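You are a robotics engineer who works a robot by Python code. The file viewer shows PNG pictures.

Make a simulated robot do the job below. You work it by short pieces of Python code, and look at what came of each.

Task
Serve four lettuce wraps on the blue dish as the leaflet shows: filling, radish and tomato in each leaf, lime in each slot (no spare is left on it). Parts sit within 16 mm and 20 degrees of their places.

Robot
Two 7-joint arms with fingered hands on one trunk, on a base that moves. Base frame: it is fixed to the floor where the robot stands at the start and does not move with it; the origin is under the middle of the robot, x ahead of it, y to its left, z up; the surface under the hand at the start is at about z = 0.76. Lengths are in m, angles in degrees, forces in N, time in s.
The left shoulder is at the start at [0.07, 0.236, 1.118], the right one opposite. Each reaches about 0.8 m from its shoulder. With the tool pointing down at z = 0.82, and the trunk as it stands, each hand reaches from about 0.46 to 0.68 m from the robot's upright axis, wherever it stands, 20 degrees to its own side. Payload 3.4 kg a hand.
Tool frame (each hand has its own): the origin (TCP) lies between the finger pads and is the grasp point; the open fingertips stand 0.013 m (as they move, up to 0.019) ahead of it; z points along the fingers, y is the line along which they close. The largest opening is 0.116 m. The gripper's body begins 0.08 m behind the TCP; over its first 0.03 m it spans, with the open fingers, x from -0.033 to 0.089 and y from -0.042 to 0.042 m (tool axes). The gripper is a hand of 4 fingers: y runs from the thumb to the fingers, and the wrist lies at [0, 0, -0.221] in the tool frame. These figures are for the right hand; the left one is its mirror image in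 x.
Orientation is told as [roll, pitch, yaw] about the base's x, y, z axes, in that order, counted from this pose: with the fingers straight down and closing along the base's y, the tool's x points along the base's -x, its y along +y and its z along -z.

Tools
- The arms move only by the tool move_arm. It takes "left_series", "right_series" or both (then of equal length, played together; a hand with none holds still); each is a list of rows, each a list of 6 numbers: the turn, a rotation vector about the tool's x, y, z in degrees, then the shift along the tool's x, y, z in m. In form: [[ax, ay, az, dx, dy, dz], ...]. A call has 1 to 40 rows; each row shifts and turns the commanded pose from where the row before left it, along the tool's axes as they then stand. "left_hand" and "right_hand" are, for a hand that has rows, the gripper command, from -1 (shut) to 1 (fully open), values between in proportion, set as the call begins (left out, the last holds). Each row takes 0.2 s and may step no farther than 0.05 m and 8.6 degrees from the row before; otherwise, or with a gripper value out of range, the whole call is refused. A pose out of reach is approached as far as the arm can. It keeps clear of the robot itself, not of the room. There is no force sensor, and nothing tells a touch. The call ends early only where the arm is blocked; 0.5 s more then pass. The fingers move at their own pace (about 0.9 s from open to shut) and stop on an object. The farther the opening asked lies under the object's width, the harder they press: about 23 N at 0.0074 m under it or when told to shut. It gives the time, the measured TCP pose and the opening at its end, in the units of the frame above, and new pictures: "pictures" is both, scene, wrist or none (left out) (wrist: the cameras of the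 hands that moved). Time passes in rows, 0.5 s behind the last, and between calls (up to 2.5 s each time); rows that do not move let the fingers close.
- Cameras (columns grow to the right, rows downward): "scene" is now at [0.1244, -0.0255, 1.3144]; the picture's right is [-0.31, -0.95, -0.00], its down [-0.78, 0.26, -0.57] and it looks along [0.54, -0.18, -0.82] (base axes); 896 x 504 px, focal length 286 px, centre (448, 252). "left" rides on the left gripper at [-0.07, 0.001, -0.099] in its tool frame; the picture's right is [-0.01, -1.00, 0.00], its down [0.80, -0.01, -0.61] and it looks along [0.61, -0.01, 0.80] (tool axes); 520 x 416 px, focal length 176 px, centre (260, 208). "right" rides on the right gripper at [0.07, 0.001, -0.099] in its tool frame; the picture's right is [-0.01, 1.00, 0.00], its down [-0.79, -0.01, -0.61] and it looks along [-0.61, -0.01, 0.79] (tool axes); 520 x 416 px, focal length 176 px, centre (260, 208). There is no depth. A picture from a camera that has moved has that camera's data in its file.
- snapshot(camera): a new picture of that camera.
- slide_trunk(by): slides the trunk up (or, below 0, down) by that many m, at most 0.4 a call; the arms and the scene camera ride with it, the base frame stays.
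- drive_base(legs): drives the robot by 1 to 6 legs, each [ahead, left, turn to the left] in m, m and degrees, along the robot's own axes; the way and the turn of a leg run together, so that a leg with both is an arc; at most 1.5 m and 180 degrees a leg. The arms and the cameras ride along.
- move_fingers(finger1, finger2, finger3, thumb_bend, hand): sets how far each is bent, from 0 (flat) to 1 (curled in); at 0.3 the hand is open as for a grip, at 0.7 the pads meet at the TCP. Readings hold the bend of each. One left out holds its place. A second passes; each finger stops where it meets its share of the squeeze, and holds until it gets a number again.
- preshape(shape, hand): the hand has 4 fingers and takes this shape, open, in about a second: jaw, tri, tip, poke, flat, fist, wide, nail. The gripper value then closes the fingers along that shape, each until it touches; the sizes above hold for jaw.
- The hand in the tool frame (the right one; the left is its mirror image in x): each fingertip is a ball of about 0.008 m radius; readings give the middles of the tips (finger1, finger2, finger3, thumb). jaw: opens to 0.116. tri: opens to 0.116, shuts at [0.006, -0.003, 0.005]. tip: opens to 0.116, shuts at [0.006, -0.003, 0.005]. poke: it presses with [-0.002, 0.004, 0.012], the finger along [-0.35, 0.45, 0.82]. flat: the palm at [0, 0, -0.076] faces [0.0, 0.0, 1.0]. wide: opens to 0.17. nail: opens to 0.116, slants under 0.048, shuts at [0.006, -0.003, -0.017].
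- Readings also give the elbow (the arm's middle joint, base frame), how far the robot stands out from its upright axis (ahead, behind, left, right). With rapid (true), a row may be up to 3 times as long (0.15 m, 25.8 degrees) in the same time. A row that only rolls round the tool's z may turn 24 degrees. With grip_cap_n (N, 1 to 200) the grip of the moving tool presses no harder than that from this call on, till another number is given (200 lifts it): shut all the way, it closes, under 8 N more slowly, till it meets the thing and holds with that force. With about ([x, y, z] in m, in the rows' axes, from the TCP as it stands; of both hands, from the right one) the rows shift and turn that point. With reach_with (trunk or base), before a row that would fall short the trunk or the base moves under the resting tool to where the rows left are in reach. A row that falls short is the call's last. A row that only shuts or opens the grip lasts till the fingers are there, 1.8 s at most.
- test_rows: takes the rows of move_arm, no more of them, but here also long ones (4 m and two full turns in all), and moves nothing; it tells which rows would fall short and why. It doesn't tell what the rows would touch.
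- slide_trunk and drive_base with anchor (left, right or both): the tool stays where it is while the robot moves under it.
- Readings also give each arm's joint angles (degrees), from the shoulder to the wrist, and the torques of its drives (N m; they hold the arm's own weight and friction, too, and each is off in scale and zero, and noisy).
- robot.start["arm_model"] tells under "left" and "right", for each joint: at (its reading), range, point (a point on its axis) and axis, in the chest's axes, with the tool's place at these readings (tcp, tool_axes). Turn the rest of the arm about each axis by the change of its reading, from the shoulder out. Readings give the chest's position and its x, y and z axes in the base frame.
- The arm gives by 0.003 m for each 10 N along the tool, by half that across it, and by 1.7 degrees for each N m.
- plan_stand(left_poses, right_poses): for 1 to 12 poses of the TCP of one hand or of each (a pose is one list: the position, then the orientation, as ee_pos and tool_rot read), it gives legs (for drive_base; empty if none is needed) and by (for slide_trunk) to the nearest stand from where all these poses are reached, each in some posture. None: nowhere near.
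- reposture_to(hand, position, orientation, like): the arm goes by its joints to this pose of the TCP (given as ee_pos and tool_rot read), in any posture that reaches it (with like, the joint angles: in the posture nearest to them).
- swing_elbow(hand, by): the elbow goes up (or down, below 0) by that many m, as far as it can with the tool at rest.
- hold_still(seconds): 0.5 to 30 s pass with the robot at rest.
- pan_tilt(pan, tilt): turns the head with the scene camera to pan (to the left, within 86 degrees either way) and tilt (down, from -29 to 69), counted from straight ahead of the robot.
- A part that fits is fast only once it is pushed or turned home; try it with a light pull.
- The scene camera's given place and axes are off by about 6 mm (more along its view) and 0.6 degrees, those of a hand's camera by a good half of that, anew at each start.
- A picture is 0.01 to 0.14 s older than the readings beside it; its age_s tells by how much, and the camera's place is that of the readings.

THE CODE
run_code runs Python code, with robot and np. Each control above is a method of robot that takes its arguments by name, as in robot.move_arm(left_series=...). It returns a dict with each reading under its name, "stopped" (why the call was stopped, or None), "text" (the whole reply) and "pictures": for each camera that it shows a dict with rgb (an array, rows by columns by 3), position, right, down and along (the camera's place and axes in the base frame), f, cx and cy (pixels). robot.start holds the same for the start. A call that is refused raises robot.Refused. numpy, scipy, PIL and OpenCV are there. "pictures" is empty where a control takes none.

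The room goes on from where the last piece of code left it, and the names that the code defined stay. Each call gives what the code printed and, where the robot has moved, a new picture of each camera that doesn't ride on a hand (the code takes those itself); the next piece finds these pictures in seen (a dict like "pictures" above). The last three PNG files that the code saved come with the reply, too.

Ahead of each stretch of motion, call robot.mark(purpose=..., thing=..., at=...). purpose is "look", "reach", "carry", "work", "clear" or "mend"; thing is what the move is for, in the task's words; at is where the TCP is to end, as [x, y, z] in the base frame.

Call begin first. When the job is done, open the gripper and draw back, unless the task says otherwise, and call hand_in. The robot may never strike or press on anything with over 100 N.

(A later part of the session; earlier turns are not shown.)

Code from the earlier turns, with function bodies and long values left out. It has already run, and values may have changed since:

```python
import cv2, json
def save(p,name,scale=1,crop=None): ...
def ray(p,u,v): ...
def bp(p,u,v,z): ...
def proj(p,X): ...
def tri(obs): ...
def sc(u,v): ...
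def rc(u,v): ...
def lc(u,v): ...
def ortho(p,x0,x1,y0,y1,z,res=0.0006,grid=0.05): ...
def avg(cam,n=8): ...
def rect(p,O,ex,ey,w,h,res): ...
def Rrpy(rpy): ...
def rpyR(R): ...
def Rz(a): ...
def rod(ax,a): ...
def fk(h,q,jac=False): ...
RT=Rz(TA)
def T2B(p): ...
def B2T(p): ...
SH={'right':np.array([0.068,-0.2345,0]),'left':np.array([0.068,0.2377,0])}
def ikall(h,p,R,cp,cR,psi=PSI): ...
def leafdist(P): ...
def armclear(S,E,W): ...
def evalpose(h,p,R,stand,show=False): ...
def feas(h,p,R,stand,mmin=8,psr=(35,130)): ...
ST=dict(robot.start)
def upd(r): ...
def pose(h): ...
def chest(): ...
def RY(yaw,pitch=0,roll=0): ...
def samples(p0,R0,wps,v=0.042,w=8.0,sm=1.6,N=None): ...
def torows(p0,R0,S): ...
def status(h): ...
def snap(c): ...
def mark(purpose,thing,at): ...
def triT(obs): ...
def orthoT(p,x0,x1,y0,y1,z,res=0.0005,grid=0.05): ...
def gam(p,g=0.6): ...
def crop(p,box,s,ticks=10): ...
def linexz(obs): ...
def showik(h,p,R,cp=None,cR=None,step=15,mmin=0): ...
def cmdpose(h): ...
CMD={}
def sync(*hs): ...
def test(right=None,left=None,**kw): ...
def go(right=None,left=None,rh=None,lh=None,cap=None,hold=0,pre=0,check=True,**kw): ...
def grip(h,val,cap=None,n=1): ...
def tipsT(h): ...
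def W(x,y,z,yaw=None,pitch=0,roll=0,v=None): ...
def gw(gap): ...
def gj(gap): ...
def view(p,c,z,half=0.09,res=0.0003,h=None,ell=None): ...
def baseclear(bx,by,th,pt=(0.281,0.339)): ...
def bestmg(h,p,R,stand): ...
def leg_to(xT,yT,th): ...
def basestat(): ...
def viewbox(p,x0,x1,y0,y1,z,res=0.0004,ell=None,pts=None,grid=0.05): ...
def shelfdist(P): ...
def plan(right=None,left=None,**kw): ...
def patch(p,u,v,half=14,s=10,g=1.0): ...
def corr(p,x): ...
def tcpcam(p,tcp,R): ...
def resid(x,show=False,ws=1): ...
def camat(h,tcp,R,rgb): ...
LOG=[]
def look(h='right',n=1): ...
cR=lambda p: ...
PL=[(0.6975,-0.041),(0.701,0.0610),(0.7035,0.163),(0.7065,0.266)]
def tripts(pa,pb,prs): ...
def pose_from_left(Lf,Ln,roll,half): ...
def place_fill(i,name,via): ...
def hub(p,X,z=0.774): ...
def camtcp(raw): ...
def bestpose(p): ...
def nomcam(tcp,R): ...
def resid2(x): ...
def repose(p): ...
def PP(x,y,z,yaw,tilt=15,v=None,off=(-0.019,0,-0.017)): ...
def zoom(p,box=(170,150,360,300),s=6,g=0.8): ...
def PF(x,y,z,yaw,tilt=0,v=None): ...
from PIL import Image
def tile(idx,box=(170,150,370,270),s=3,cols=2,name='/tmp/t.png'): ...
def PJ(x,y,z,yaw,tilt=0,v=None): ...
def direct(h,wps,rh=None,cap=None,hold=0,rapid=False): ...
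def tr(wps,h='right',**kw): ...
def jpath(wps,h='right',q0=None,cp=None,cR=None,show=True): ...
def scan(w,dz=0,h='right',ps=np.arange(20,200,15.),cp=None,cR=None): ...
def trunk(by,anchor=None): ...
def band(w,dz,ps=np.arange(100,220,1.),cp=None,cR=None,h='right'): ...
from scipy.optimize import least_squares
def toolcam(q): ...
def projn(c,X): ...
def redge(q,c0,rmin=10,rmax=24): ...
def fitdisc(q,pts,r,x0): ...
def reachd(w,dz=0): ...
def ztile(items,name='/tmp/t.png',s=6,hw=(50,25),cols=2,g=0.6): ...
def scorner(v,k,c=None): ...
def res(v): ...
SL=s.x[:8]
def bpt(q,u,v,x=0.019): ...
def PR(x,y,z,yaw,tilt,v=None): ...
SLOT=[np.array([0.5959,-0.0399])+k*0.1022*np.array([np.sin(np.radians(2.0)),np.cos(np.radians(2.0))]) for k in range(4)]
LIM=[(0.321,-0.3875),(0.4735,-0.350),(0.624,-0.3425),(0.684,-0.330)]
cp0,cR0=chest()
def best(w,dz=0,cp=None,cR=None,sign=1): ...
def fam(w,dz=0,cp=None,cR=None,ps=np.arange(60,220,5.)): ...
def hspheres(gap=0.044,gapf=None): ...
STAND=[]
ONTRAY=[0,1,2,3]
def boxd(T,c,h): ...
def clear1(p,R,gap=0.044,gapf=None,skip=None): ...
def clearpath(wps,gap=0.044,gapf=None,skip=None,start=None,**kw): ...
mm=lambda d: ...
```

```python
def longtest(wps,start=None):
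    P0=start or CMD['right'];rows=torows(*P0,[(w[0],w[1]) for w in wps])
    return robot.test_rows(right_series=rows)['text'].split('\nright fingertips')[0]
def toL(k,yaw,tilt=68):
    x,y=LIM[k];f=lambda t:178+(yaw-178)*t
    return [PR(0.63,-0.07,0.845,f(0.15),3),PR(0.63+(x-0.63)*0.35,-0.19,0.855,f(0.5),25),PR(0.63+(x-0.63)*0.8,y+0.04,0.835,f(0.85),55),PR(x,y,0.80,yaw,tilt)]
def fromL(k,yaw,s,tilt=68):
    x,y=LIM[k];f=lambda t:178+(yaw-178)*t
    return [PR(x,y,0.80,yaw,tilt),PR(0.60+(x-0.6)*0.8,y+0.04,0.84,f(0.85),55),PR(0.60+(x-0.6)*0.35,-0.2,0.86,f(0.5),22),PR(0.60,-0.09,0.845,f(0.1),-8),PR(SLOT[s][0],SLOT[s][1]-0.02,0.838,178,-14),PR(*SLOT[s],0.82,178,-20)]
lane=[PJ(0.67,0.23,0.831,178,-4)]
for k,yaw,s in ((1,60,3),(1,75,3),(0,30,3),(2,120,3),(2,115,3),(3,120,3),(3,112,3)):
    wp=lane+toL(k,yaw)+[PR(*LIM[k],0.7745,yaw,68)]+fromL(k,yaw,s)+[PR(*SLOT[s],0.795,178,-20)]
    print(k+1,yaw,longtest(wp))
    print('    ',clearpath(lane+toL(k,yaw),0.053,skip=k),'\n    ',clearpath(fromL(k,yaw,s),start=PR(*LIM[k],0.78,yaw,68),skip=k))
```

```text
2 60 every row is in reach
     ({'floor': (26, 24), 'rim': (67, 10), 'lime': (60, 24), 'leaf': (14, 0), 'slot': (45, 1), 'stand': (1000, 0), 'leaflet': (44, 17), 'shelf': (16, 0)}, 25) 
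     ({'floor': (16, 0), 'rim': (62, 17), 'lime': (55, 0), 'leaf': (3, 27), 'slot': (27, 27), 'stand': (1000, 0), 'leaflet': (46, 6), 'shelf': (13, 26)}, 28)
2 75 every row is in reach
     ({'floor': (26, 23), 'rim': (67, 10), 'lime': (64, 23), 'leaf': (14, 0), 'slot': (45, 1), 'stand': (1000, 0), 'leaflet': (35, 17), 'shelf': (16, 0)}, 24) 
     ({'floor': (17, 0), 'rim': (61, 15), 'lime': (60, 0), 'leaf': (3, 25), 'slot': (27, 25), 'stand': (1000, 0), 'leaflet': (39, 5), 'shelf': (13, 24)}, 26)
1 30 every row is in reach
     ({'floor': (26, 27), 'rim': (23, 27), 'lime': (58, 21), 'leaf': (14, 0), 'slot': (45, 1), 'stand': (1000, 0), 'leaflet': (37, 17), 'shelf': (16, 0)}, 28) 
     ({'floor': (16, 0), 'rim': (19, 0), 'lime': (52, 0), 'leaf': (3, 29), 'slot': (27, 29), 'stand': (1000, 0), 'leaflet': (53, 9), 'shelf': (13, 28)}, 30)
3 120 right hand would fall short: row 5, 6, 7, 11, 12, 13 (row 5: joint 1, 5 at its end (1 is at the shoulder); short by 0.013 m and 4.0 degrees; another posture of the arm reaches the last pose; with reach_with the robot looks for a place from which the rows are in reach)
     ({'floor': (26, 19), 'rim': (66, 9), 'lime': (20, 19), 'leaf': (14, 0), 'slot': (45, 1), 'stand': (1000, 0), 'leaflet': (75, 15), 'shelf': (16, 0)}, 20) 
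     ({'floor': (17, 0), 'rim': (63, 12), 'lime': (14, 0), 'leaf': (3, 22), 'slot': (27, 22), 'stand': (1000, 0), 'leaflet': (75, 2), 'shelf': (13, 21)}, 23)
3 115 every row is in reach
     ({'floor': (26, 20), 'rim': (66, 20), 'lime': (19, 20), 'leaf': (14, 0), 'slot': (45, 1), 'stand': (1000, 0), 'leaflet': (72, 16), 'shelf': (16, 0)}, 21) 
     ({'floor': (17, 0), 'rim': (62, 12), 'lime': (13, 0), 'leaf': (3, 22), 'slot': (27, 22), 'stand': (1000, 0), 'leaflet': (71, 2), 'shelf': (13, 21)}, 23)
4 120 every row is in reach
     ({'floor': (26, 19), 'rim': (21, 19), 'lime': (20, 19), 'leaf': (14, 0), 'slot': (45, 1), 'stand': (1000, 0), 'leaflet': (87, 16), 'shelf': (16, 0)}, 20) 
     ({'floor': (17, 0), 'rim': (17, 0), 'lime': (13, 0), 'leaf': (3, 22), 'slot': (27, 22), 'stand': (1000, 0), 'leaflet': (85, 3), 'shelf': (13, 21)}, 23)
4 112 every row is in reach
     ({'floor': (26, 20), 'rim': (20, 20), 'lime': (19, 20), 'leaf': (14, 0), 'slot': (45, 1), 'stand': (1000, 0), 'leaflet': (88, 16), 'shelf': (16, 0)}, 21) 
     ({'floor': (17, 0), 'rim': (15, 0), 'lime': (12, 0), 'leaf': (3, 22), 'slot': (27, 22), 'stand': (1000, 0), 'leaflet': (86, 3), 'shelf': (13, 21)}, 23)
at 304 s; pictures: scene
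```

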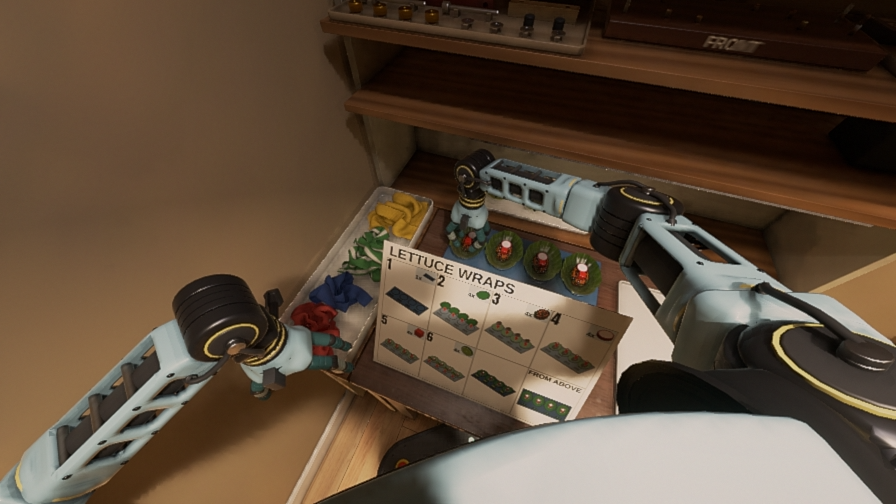

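```python
def toL(k,yaw,tilt=68):
    x,y=LIM[k];f=lambda t:178+(yaw-178)*t
    return [PR(0.63,-0.08,0.845,f(0.15),2),PR(0.63+(x-0.63)*0.35,-0.215,0.855,f(0.5),24),PR(0.63+(x-0.63)*0.8,y+0.025,0.835,f(0.86),54),PR(x,y,0.795,yaw,tilt)]
wp=[PJ(0.668,0.225,0.833,178,-3)]+toL(1,57)
print(clearpath(wp,0.053,skip=1))
mark('reach','lime slice',PR(*LIM[1],0.7745,57,68)[0])
go(right=wp,rh=gj(0.054))
p=look('right',3); save(p,'/tmp/r.png',2)
Image.fromarray(view(p,LIM[1],0.7745,half=0.05,res=0.000125,ell=[(*LIM[1],0.0225,0.0225,0)]).astype(np.uint8)).save('/tmp/v.png')
```

```text
({'floor': (21, 25), 'rim': (66, 10), 'lime': (57, 24), 'leaf': (14, 0), 'slot': (45, 1), 'stand': (1000, 0), 'leaflet': (66, 18), 'shelf': (17, 0)}, 26)
R T=[0.4717, -0.3522, 0.8131] rpyT=[0.2, 68.0, 57.1] gap=0.0542 q=[34, 83, -104, 86, -105, 88, 87] psi=150 elbowT=[0.493, -0.235, 1.183] clear=0.161 chestT=[0.102, 0.096, 1.24] t=309.7
   err mm [-0.5 -0.1 -1.4]
cam place - cmd, mm [ 1.1 -0.6 -2. ]
at 310 s; pictures: scene, r.png, v.png
```

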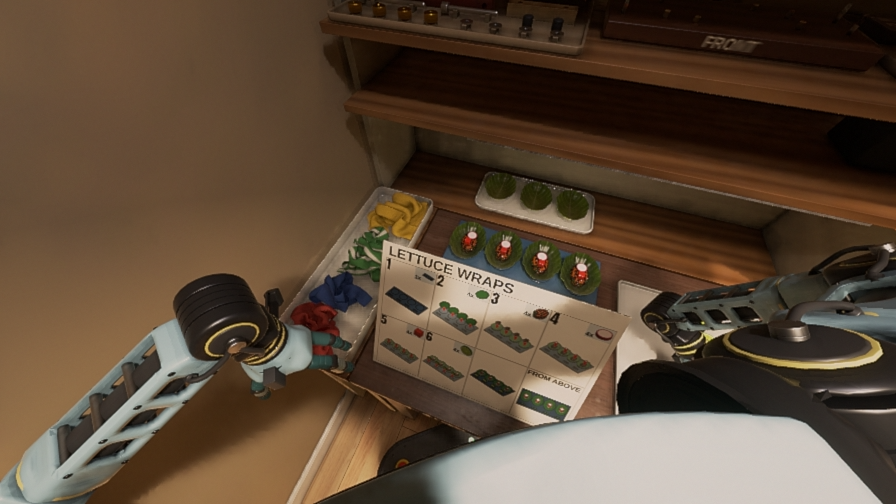

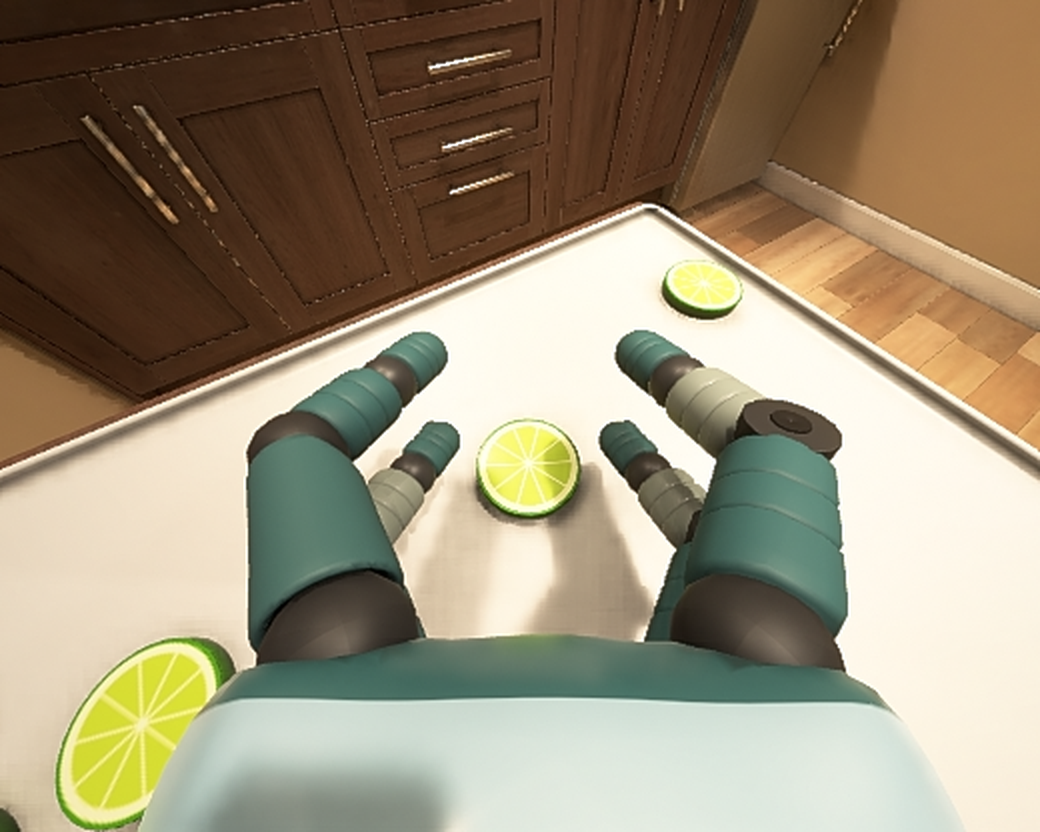

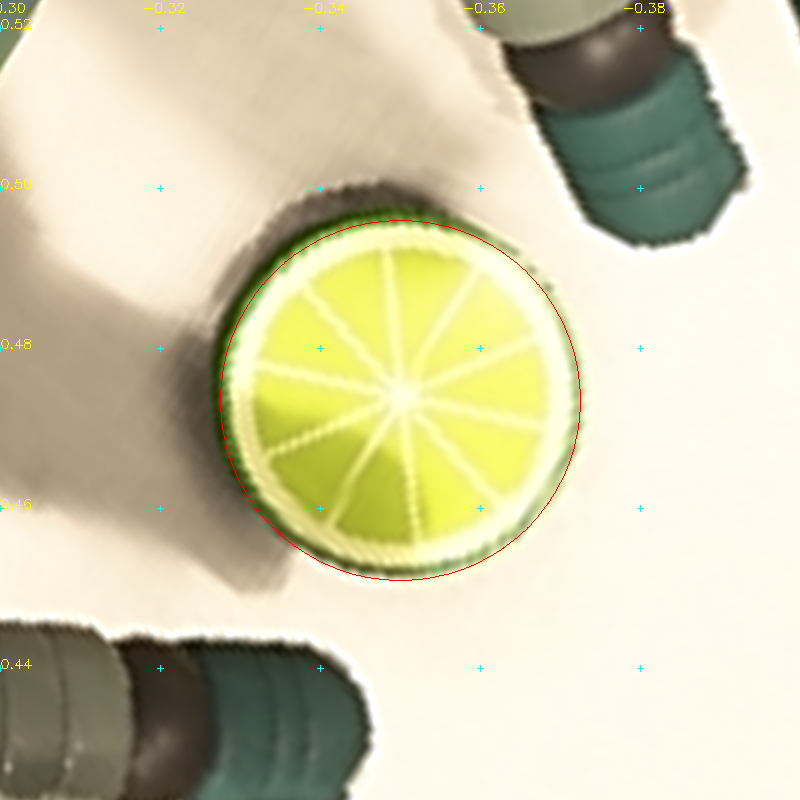

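```python
x,y=0.4739,-0.3502
go(right=[PR(x,y,0.784,57,68,v=0.008),PR(x,y,0.7755,57,68,v=0.005)])
p=look('right',3); save(p,'/tmp/r.png',2)
Image.fromarray(view(p,(x,y),0.7745,half=0.05,res=0.000125,ell=[(x,y,0.0225,0.0225,0)]).astype(np.uint8)).save('/tmp/v.png')
print(tipsT('right'))
```

```text
R T=[0.4735, -0.3515, 0.7938] rpyT=[0.1, 67.9, 57.2] gap=0.0542 q=[32, 78, -104, 81, -104, 86, 86] psi=150 elbowT=[0.493, -0.228, 1.169] clear=0.159 chestT=[0.102, 0.096, 1.24] t=311.2
   err mm [ 1.   0.8 -1.2]
cam place - cmd, mm [-0.1 -1.  -2.5]
[[ 0.4384 -0.3425  0.8087]
 [ 0.4454 -0.3306  0.7747]
 [ 0.5043 -0.3681  0.7745]
 [ 0.4961 -0.3805  0.8083]]
at 311 s; pictures: scene, r.png, v.png
```

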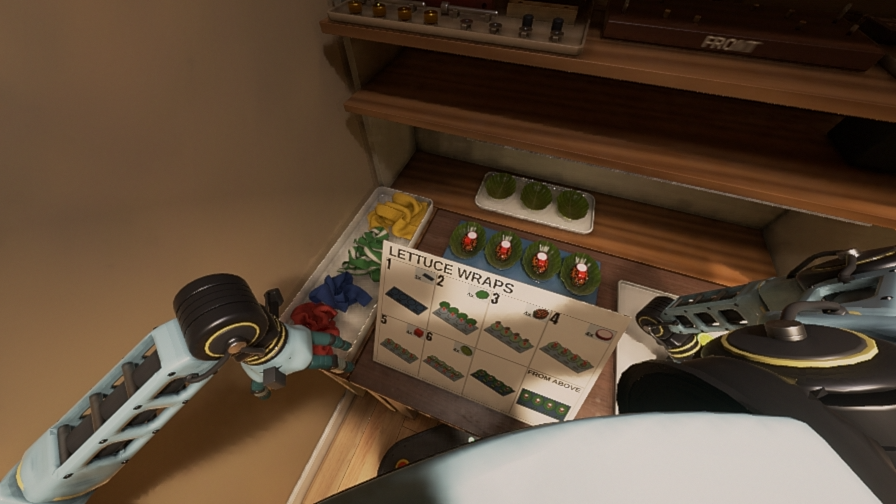

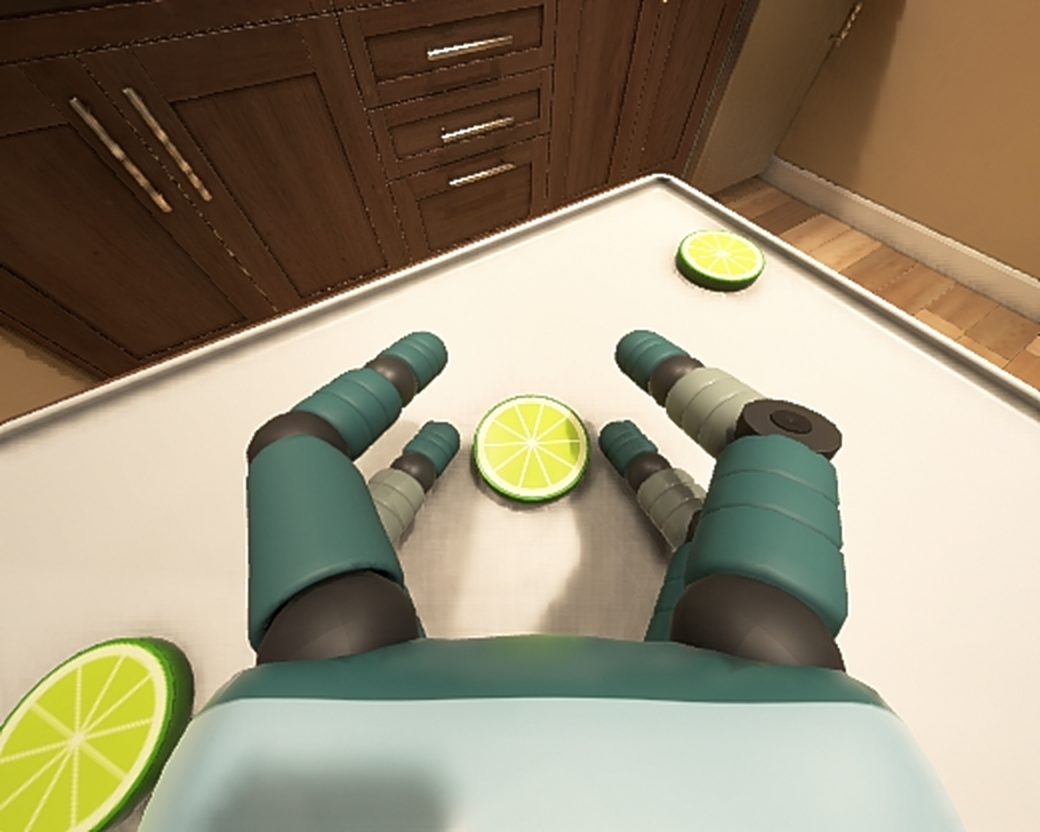

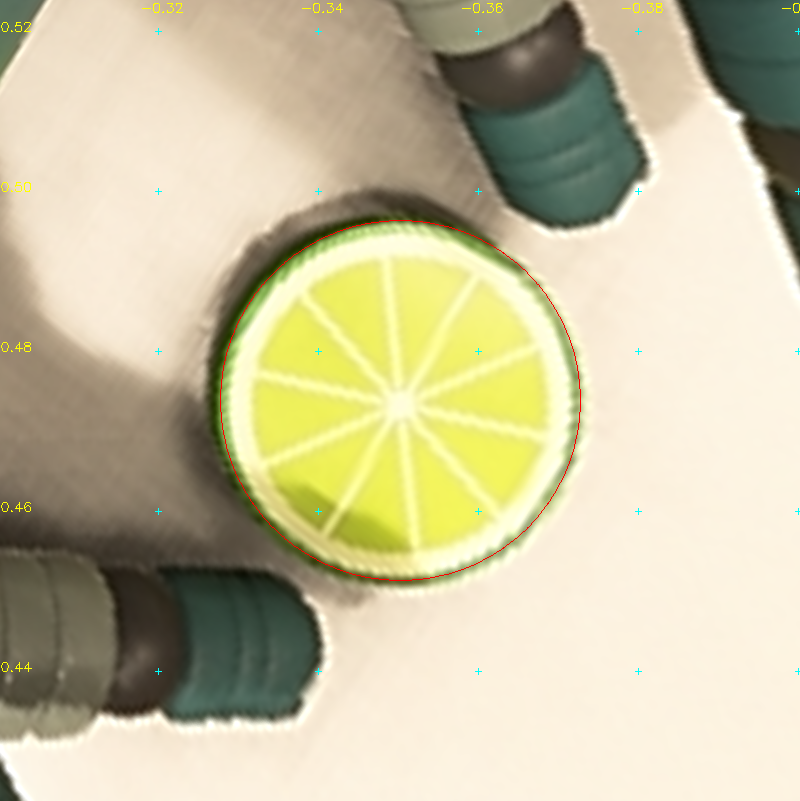

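```python
direct('right',[PR(0.474,-0.350,0.775,57,68)],rh=gj(0.038),cap=2,hold=3)
p=look('right',3); save(p,'/tmp/r.png',2)
tile([len(LOG)-2,len(LOG)-1],box=(205,170,325,270),s=5)
def limefit(q,c0=(266,222),x0=None,rw=0.0212,show=False):
    """fit the outer edge of the pale ring on the lime's top face; tool frame"""
    a=q['rgb'].astype(np.float32);f=a[...,0]+a[...,2];pts=[]
    for t in np.radians(np.arange(0,360,5)):
        rr=np.arange(12,38,0.1);xs=(c0[0]+rr*np.cos(t)-0.5).astype(np.float32);ys=(c0[1]+rr*np.sin(t)-0.5).astype(np.float32)
        v=cv2.remap(f,xs[None],ys[None],cv2.INTER_LINEAR)[0];g=np.gradient(cv2.GaussianBlur(v[None],(0,0),4)[0])
        rat=cv2.remap((a[...,1]-a[...,0])/(a[...,1]+a[...,0]+10),xs[None],ys[None],cv2.INTER_LINEAR)[0]
        k=np.argmin(g+ (np.roll(rat,-10)<0.02)*100)
        if g[k]<-1: pts.append([xs[k]+.5,ys[k]+.5])
    pts=np.array(pts);c=toolcam(q);d=c['along']+(pts[:,:1]-c['cx'])/c['f']*c['right']+(pts[:,1:]-c['cy'])/c['f']*c['down']
    def nrm(v): return np.array([np.sin(v[3])*np.cos(v[4]),np.sin(v[4]),-np.cos(v[3])*np.cos(v[4])])
    def res(v):
        n=nrm(v);t=((v[:3]-c['position'])@n)/(d@n);return 1000*(np.linalg.norm(c['position']+t[:,None]*d-v[:3],axis=1)-rw)
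    s=least_squares(res,np.array([-0.02,0,0.005,np.radians(68),0]) if x0 is None else x0,loss='cauchy',f_scale=0.25)
    print('lime top centre',(1000*s.x[:3]).round(1),'tilt',np.degrees(s.x[3:]).round(1),'n',len(pts),'med',np.median(np.abs(s.fun)).round(2));return s.x,nrm(s.x),pts
for i in (-2,-1): v,n,pts=limefit(LOG[i])
```

```text
R T=[0.4738, -0.3529, 0.7924] rpyT=[0.0, 67.9, 57.1] gap=0.0422 q=[32, 78, -104, 81, -104, 86, 86] psi=151 elbowT=[0.495, -0.226, 1.165] clear=0.161 chestT=[0.102, 0.096, 1.24] t=312.9
   err mm [ 1.1 -0.8 -2.1] tips [[0.0196, 0.0271, 0.0039], [-0.019, 0.0289, 0.0038], [-0.0192, -0.0303, 0.0053], [0.0188, -0.0281, 0.0038]]
cam place - cmd, mm [-0.1 -1.9 -2.1]
lime top centre [-18.3   0.2   3.8] tilt [68.7 -1.3] n 72 med 0.16
lime top centre [-19.7  -0.7   5.5] tilt [66.6 -0.4] n 69 med 0.1
at 313 s; pictures: scene, r.png, t.png
```

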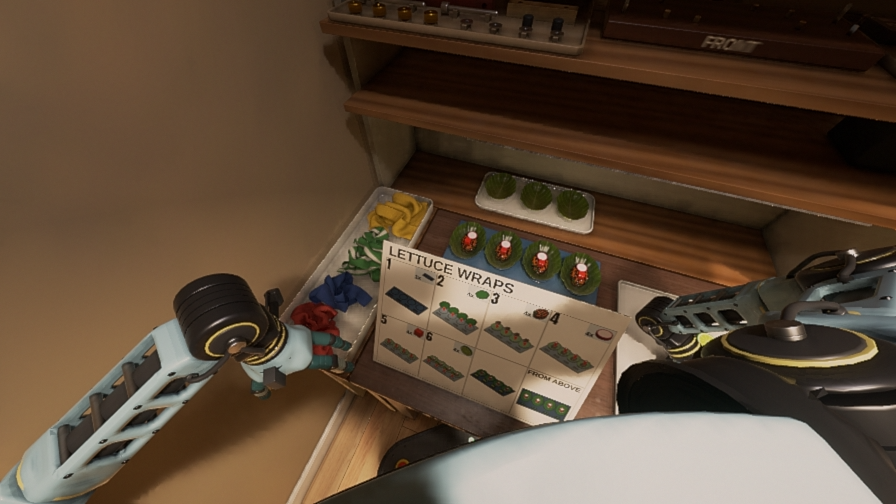

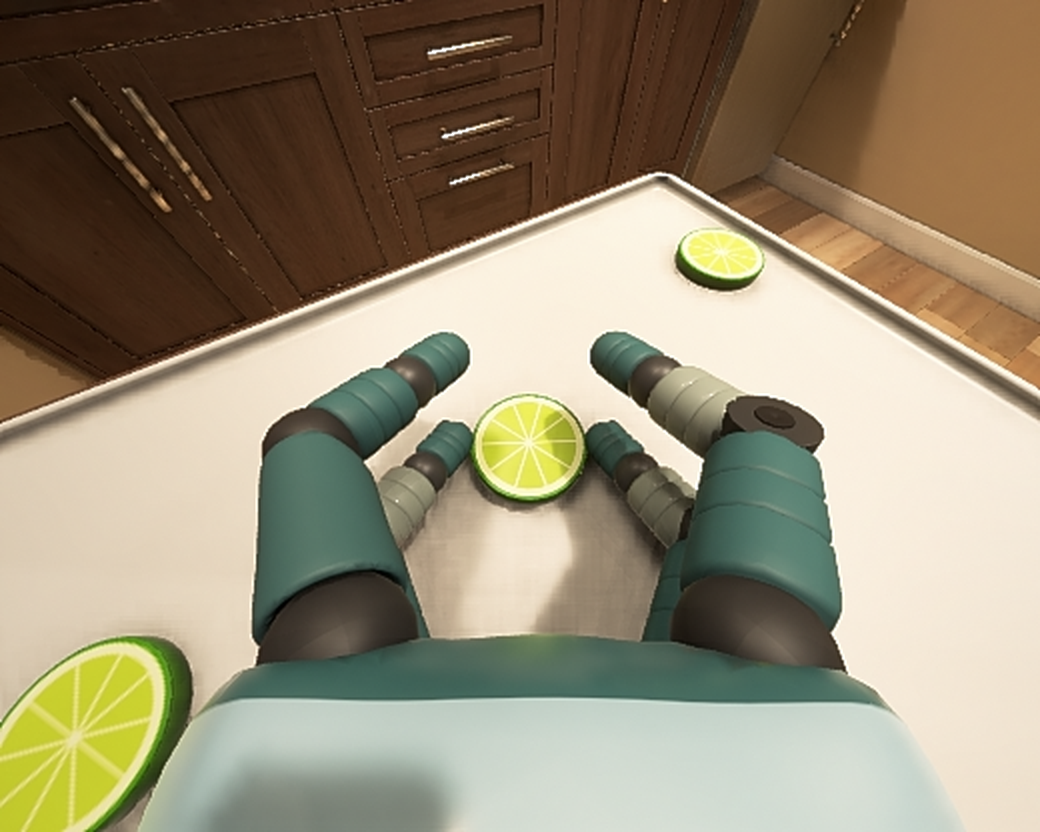

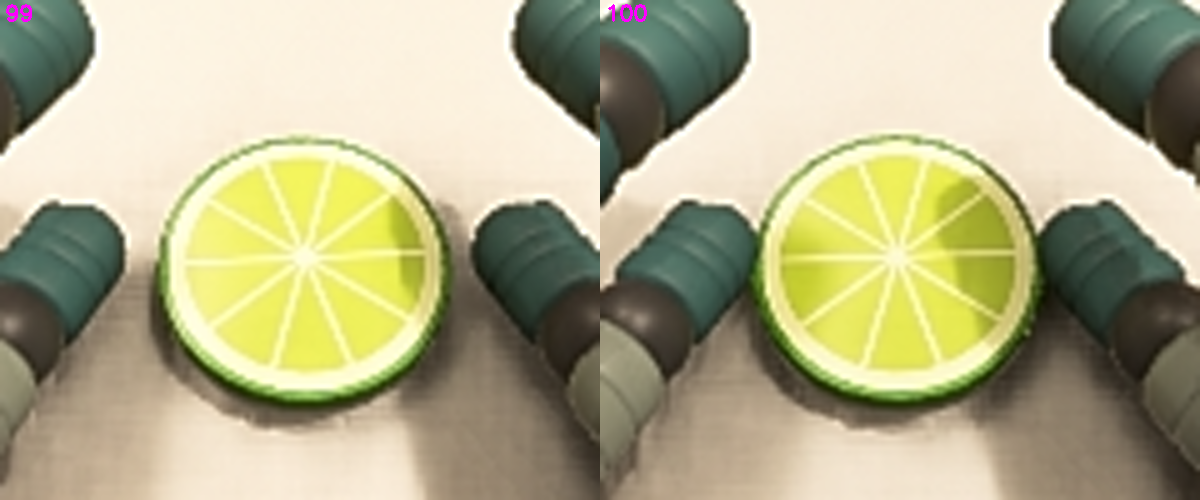

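```python
mark('carry','lime slice',PR(*SLOT[3],0.795,178,-20)[0])
wp=[PR(0.474,-0.350,0.79,57,68,v=0.01),PR(0.50,-0.33,0.815,75,54),PR(0.55,-0.25,0.83,118,22),PR(0.585,-0.19,0.835,155,-3)]
print(clearpath(wp,skip=1))
go(right=wp,w=8.4)
p=look('right',2); save(p,'/tmp/r.png',2)
tile([100,len(LOG)-1],box=(205,170,325,270),s=5)
v,n,pts=limefit(p);print(ST['right_fingertips'])
```

```text
({'floor': (4, 0), 'rim': (54, 18), 'lime': (51, 0), 'leaf': (89, 18), 'slot': (103, 18), 'stand': (1000, 0), 'leaflet': (77, 7), 'shelf': (78, 18)}, 19)
R T=[0.6024, -0.196, 0.8383] rpyT=[-0.2, -3.3, 155.1] gap=0.0421 q=[33, 111, -86, 107, -78, 39, -37] psi=138 elbowT=[0.437, -0.273, 1.3] clear=0.212 chestT=[0.102, 0.096, 1.238] t=317.1
   err mm [-0.   2.1 -0.7]
cam place - cmd, mm [ 1.6 -0.  -3.1]
lime top centre [-20.3  -0.6   6.5] tilt [64.  -0.3] n 66 med 0.1
[[0.0196, 0.0271, 0.0039], [-0.019, 0.0289, 0.0038], [-0.0192, -0.0303, 0.0053], [0.0188, -0.0281, 0.0038]]
at 317 s; pictures: scene, r.png, t.png
```

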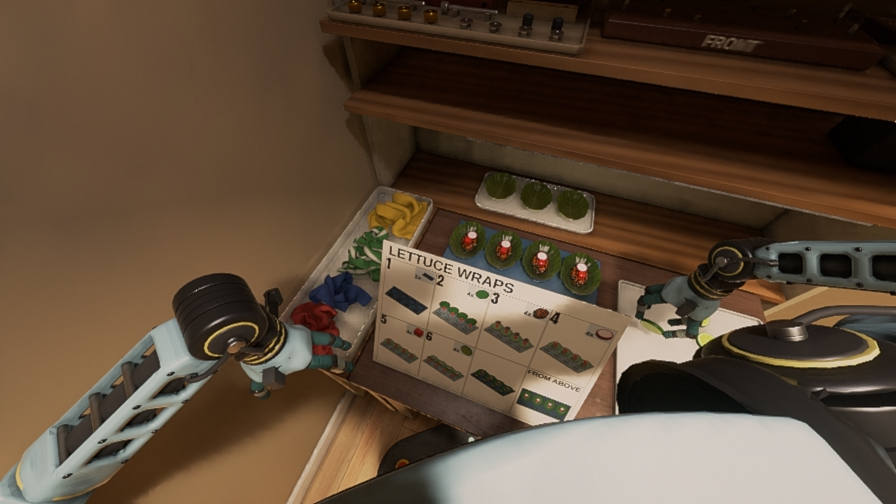

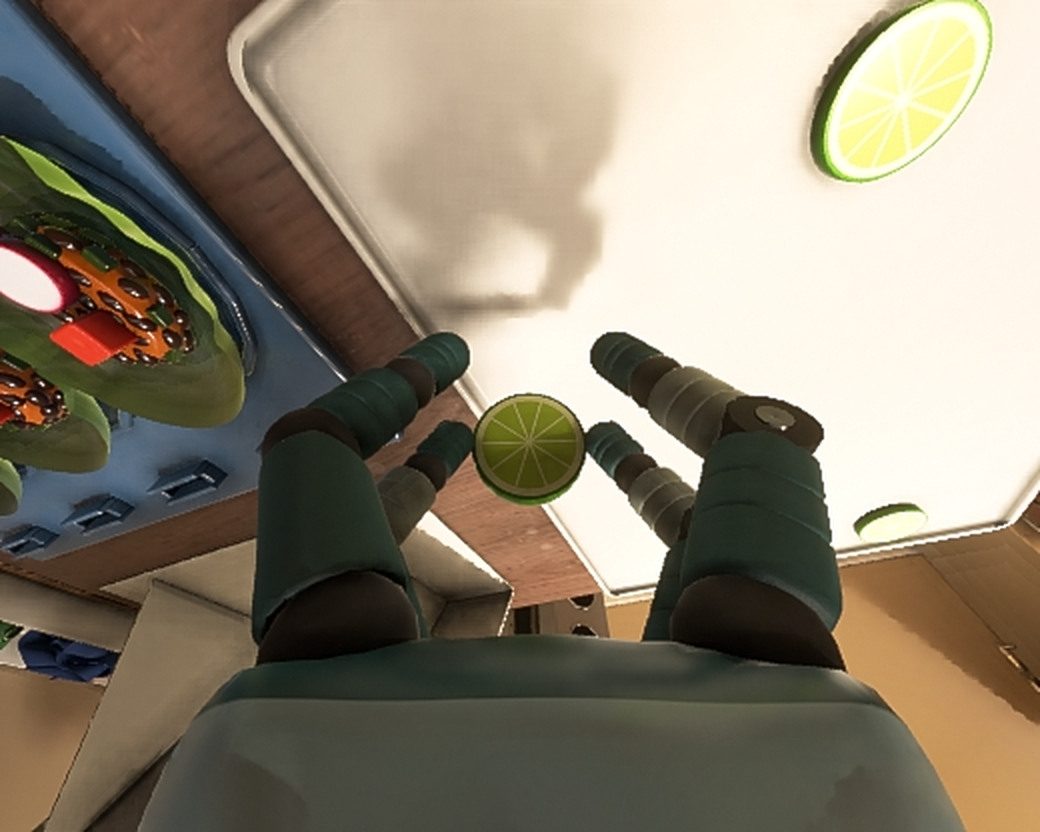

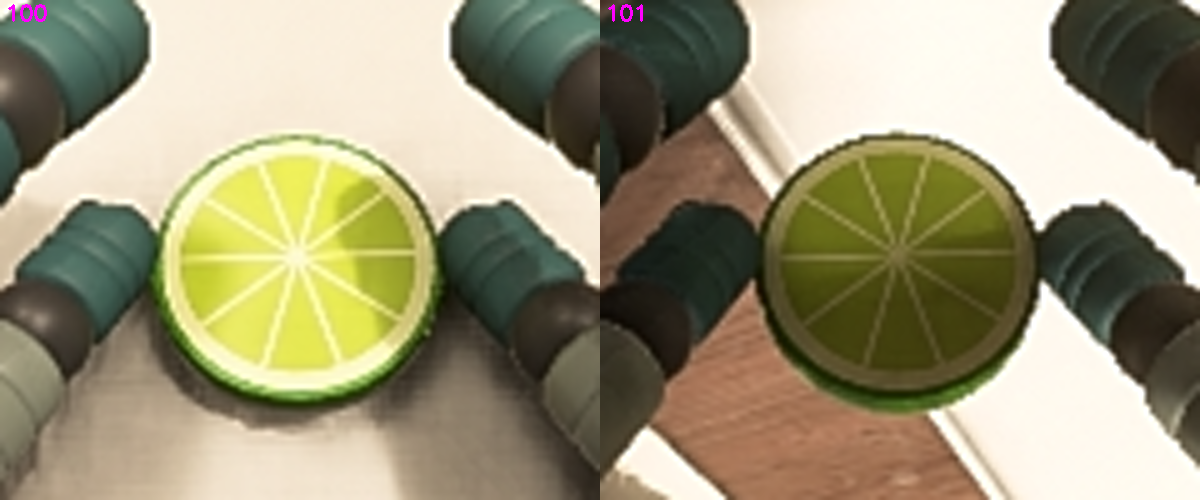

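```python
LOFF=np.array([-0.0233,-0.0006,0.0075])
def PLm(x,y,z,yaw=178,tilt=-23,v=None): return PP(x,y,z,yaw,tilt,v,tuple(LOFF))
s=3
wp=[PLm(0.588,-0.09,0.84,174,-12),PLm(0.592,0.05,0.84,178,-15),PLm(SLOT[s][0]-0.006,SLOT[s][1]-0.025,0.832,178,-19),PLm(SLOT[s][0],SLOT[s][1],0.815,178,-23,v=0.018)]
print(clearpath(wp,gapf=0.039))
go(right=wp)
p=look('right',3); save(gam(p,0.7),'/tmp/r.png',2)
ztile([(len(LOG)-1,(265,205))],hw=(60,55),s=8,cols=1,g=0.6)
v,n,pts=limefit(p)
```

```text
({'floor': (21, 13), 'rim': (51, 2), 'lime': (111, 0), 'leaf': (-4, 12), 'slot': (24, 13), 'stand': (1000, 0), 'leaflet': (84, 4), 'shelf': (8, 10)}, 14)
Traceback (most recent call last):
  File "code139", line 6, in <module>
    go(right=wp)
    ~~^^^^^^^^^^
  File "code19", line 14, in go
    a,end=plan(right,left,**kw)
          ~~~~^^^^^^^^^^^^^^^^^
  File "code30", line 12, in plan
    if a<0.058 or b<0.07: raise RuntimeError('wrist near shelf %.3f / leaflet %.3f'%(a,b))
                          ^^^^^^^^^^^^^^^^^^^^^^^^^^^^^^^^^^^^^^^^^^^^^^^^^^^^^^^^^^^^^^^^
RuntimeError: wrist near shelf 0.055 / leaflet 0.191
at 317 s; pictures: none, as the robot has not moved
```

```python
for z in (0.815,0.806,0.80,0.796):
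    for t in (-18,-21,-23): print(z,t,{k:v for k,v in mm(clear1(*PLm(*SLOT[s],z,178,t),0.044,0.039)).items() if k in('floor','leaf','slot','shelf')})
def lanein(s,z=0.838,t=-22):
    x,y=SLOT[s]
    return [PLm(0.585,-0.09,z,174,-12)]+([PLm(x-0.016,y-0.07,z,178,-15)] if s else [])+[PLm(x-0.012,y-0.008,0.83,178,-18),PLm(x,y,0.814,178,t,v=0.012)]
print(clearpath(lanein(3),gapf=0.039))
```

```text
0.815 -18 {'floor': np.float64(24.8), 'leaf': np.float64(-3.6), 'slot': np.float64(24.0), 'shelf': np.float64(17.1)}
0.815 -21 {'floor': np.float64(22.7), 'leaf': np.float64(-3.0), 'slot': np.float64(23.7), 'shelf': np.float64(16.0)}
0.815 -23 {'floor': np.float64(21.3), 'leaf': np.float64(-2.6), 'slot': np.float64(23.5), 'shelf': np.float64(16.9)}
0.806 -18 {'floor': np.float64(15.8), 'leaf': np.float64(-3.6), 'slot': np.float64(15.2), 'shelf': np.float64(24.6)}
0.806 -21 {'floor': np.float64(13.7), 'leaf': np.float64(-3.1), 'slot': np.float64(14.9), 'shelf': np.float64(24.3)}
0.806 -23 {'floor': np.float64(12.3), 'leaf': np.float64(-3.0), 'slot': np.float64(14.7), 'shelf': np.float64(25.5)}
0.8 -18 {'floor': np.float64(9.8), 'leaf': np.float64(-3.6), 'slot': np.float64(9.4), 'shelf': np.float64(29.8)}
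0.8 -21 {'floor': np.float64(7.7), 'leaf': np.float64(-3.1), 'slot': np.float64(9.2), 'shelf': np.float64(29.9)}
0.8 -23 {'floor': np.float64(6.3), 'leaf': np.float64(-3.0), 'slot': np.float64(9.0), 'shelf': np.float64(31.3)}
0.796 -18 {'floor': np.float64(5.8), 'leaf': np.float64(-3.6), 'slot': np.float64(5.7), 'shelf': np.float64(33.3)}
0.796 -21 {'floor': np.float64(3.7), 'leaf': np.float64(-3.1), 'slot': np.float64(5.5), 'shelf': np.float64(33.6)}
0.796 -23 {'floor': np.float64(2.3), 'leaf': np.float64(-3.0), 'slot': np.float64(5.3), 'shelf': np.float64(35.2)}
({'floor': (21, 14), 'rim': (50, 2), 'lime': (111, 0), 'leaf': (-3, 14), 'slot': (23, 14), 'stand': (1000, 0), 'leaflet': (80, 5), 'shelf': (13, 12)}, 15)
at 317 s; pictures: none, as the robot has not moved
```

```python
print(ST['right_bend'])
def withz(q,dz):
    q=dict(q);q['position']=q['position']+np.array([0,0,dz]);return q
ims=[]
for k,idx in ((0,((80,-0.002),(89,-0.002),(56,0.001))),(1,((89,-0.002),(85,-0.002),(93,-0.002))),(2,((93,-0.002),(89,-0.002),(97,-0.002))),(3,((97,-0.002),(93,-0.002),(63,0)))):
    row=[]
    for i,dz in idx:
        c=SLOT[k];q=gam(withz(LOG[i],dz),0.6)
        row.append(viewbox(q,c[0]+0.02,c[0]+0.08,c[1]-0.05,c[1]+0.05,0.801,res=0.00025,grid=0.01,ell=[(c[0]+0.039,c[1]+sg*0.0275,0.008,0.008,0) for sg in (1,-1)]))
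    ims.append(np.hstack(row))
Image.fromarray(np.vstack(ims).astype(np.uint8)).save('/tmp/v.png')
for i in (80,85,89,93,97,63): print(i,B2T(LOG[i]['position']).round(3))
```

```text
[0.57, 0.56, 0.55, 0.55]
Traceback (most recent call last):
  File "code141", line 11, in <module>
    Image.fromarray(np.vstack(ims).astype(np.uint8)).save('/tmp/v.png')
                    ~~~~~~~~~^^^^^
ValueError: all the input array dimensions except for the concatenation axis must match exactly, but along dimension 1, the array at index 0 has size 1200 and the array at index 2 has size 1203
at 317 s; pictures: none, as the robot has not moved
```

```python
Image.fromarray(np.vstack([a[:240,:1200] for a in ims]).astype(np.uint8)).save('/tmp/v.png')
for i in (80,85,89,93,97,63): print(i,B2T(LOG[i]['position']).round(3))
```

```text
80 [ 0.763 -0.038  0.914]
85 [ 0.746 -0.038  0.923]
89 [0.747 0.064 0.924]
93 [0.75  0.166 0.924]
97 [0.748 0.265 0.924]
63 [0.765 0.165 0.912]
at 317 s; pictures: v.png
```

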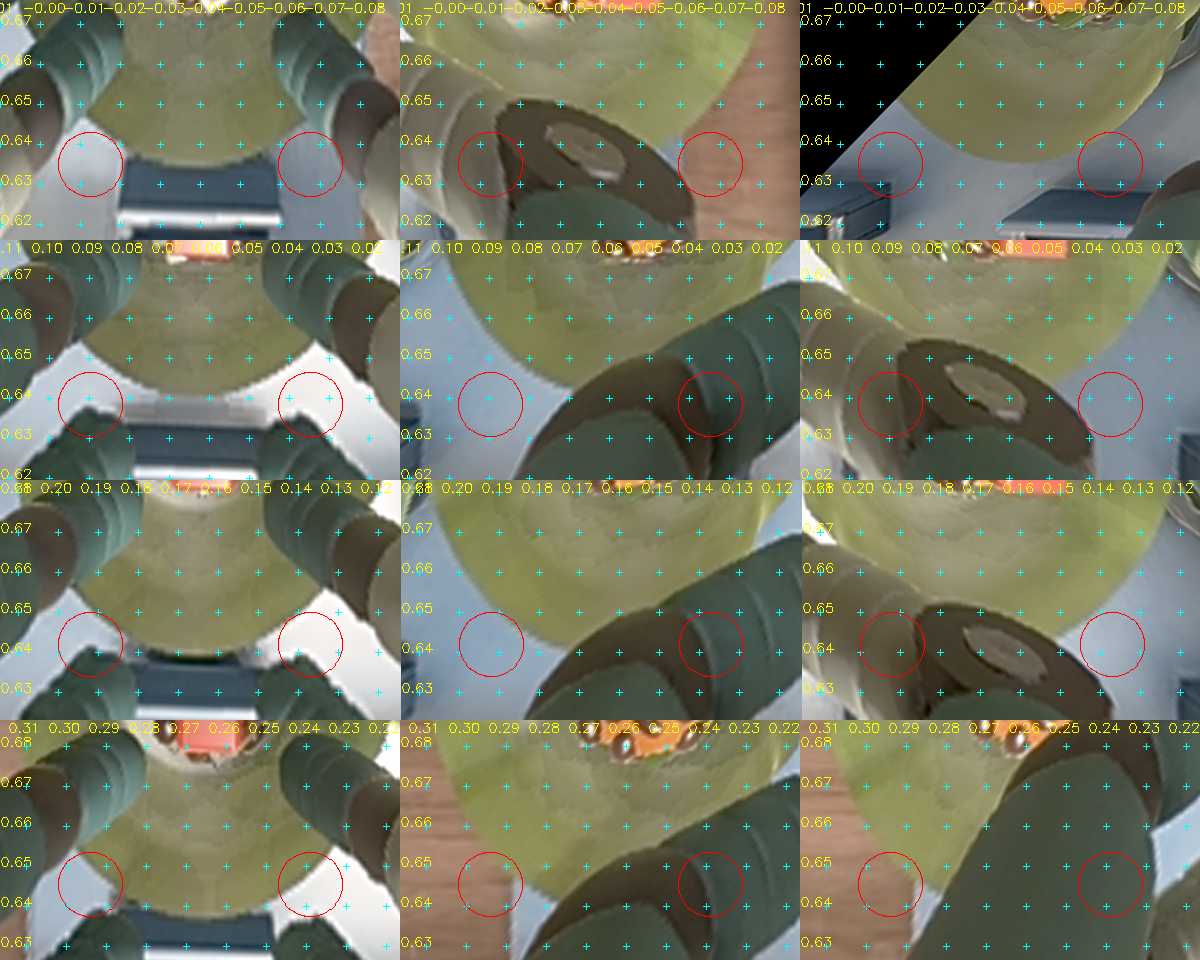

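```python
s=1
mark('carry','lime slice',PLm(*SLOT[s],0.796)[0])
wp=[PLm(0.585,-0.09,0.836,173,-12),PLm(0.585,0.01,0.835,178,-16),PLm(SLOT[s][0]-0.010,SLOT[s][1]-0.004,0.828,178,-19),PLm(SLOT[s][0]-0.002,SLOT[s][1],0.817,178,-22,v=0.012)]
print(clearpath(wp,gapf=0.039))
go(right=wp)
p=look('right',3); save(gam(p,0.7),'/tmp/r.png',2)
ztile([(len(LOG)-1,(265,200))],hw=(65,58),s=8,cols=1,g=0.6)
v,n,pts=limefit(p)
```

```text
({'floor': (24, 8), 'rim': (49, 2), 'lime': (111, 0), 'leaf': (1, 8), 'slot': (26, 8), 'stand': (1000, 0), 'leaflet': (78, 4), 'shelf': (17, 7)}, 9)
R T=[0.6201, 0.0619, 0.814] rpyT=[0.2, -22.3, 178.1] gap=0.0421 q=[46, 65, -72, 84, -87, 79, -36] psi=93 elbowT=[0.533, -0.161, 1.144] clear=0.147 chestT=[0.104, 0.097, 1.237] t=319.3
   err mm [-1.8  1.1 -1.2]
cam place - cmd, mm [-1.7  0.2 -2.6]
lime top centre [-20.   -0.5   6.4] tilt [62.  -0.8] n 72 med 0.11
at 319 s; pictures: scene, r.png, t.png
```

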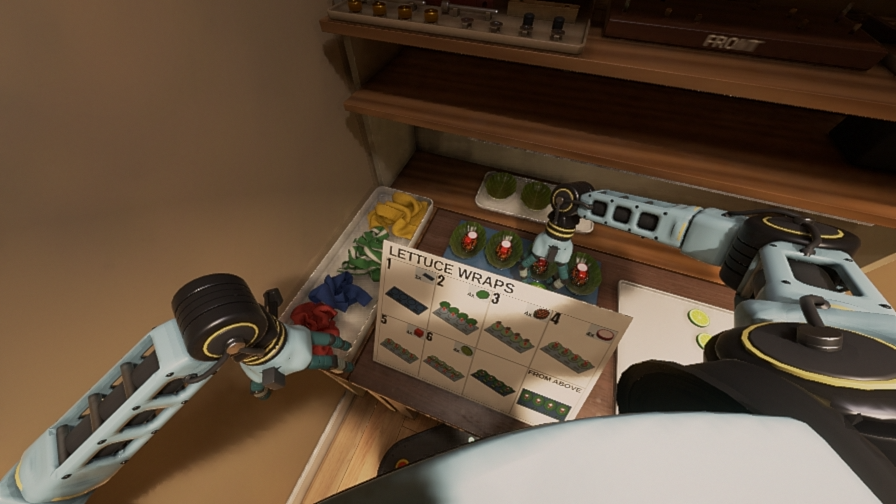

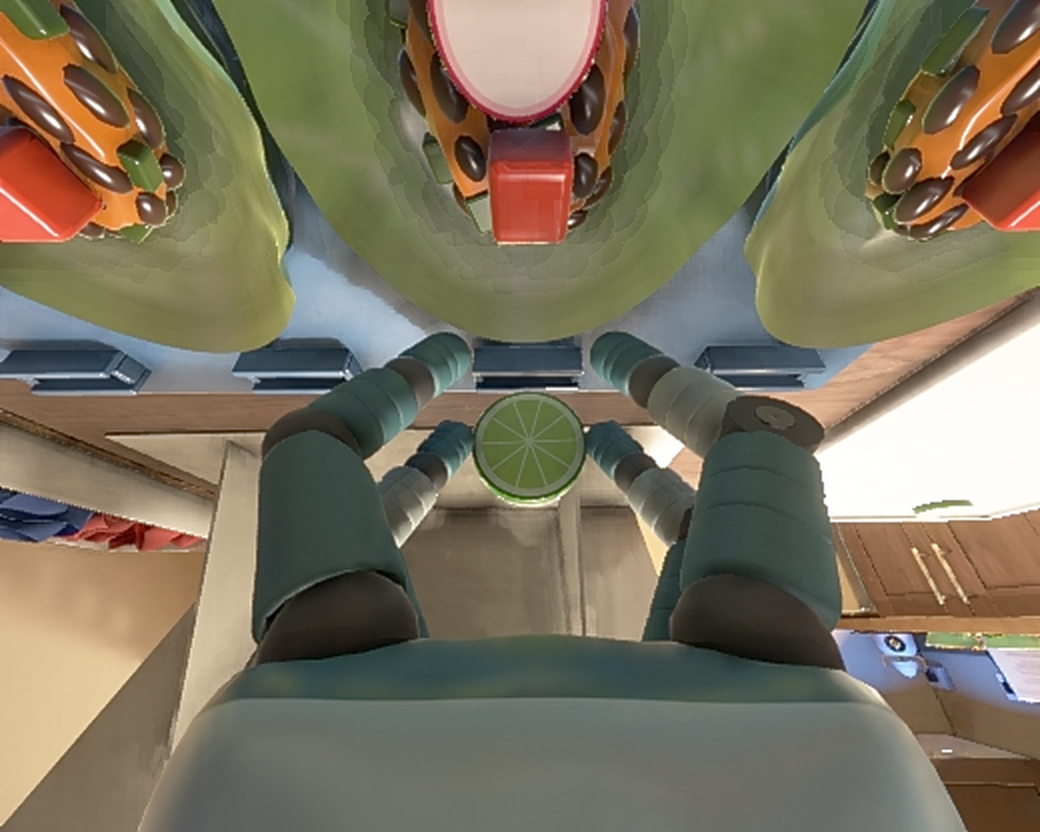

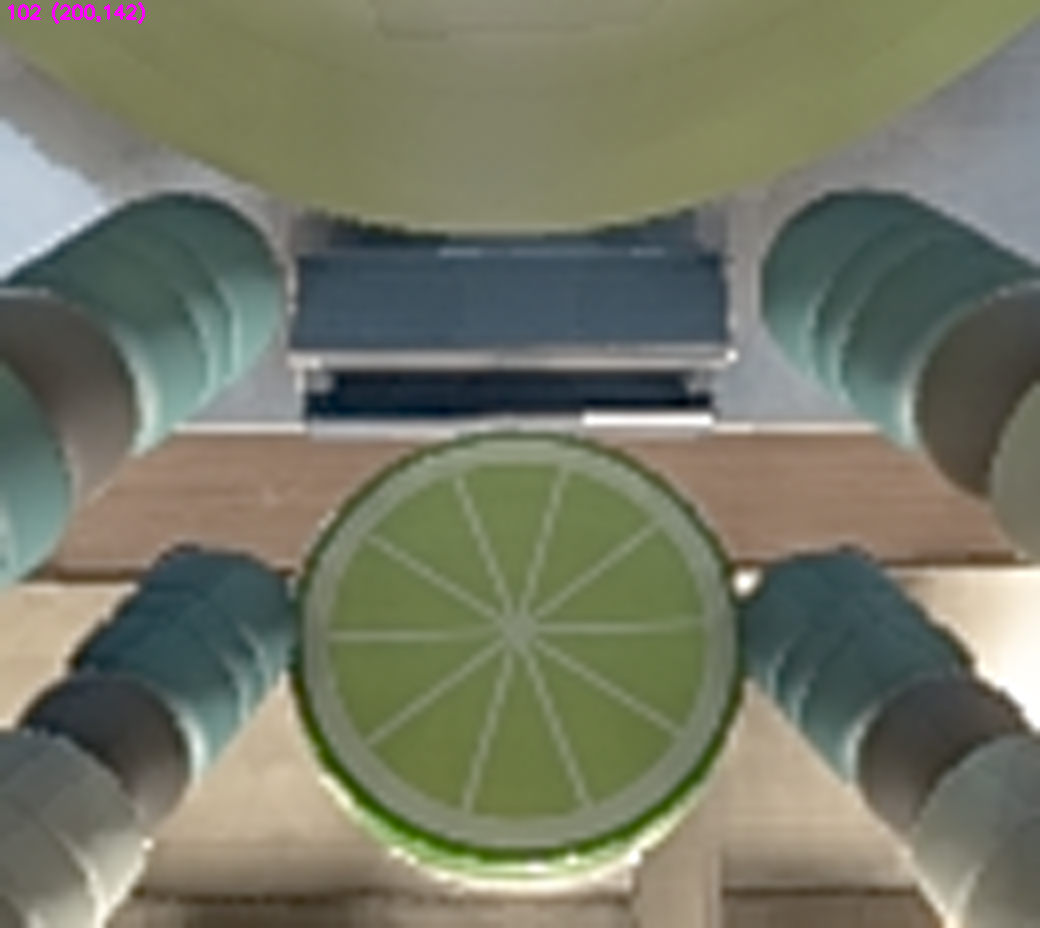

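```python
def drawslots(q,v=None,col=(255,0,255),s=8,box=(0,160,520,210),ks=(0,1,2,3),lime=None):
    a=gam(q,0.6)['rgb'][box[1]:box[3],box[0]:box[2]].astype(np.uint8);a=cv2.resize(a,None,fx=s,fy=s,interpolation=cv2.INTER_CUBIC).copy()
    v=SL if v is None else v
    for k in ks:
        for side in (1,-1):
            for o in (0,1):
                for e in (1,-1):
                    for t in (0,1):
                        if t==0 and (side<0 or o==0): continue
                        uv=(projn(q,scorner(v,(side,o,e,t),SLOT[k]))[0]-box[:2])*s;cv2.circle(a,(int(uv[0]),int(uv[1])),2,col,-1)
    return a
q=withz(LOG[102],-0.0015)
a=drawslots(q,box=(0,165,150,205));b=drawslots(q,box=(110,165,260,205));c=drawslots(q,box=(215,165,365,205));d=drawslots(q,box=(300,165,450,205))
Image.fromarray(np.vstack([a,b,c,d])).save('/tmp/t.png')
```

```text
at 319 s; pictures: t.png
```

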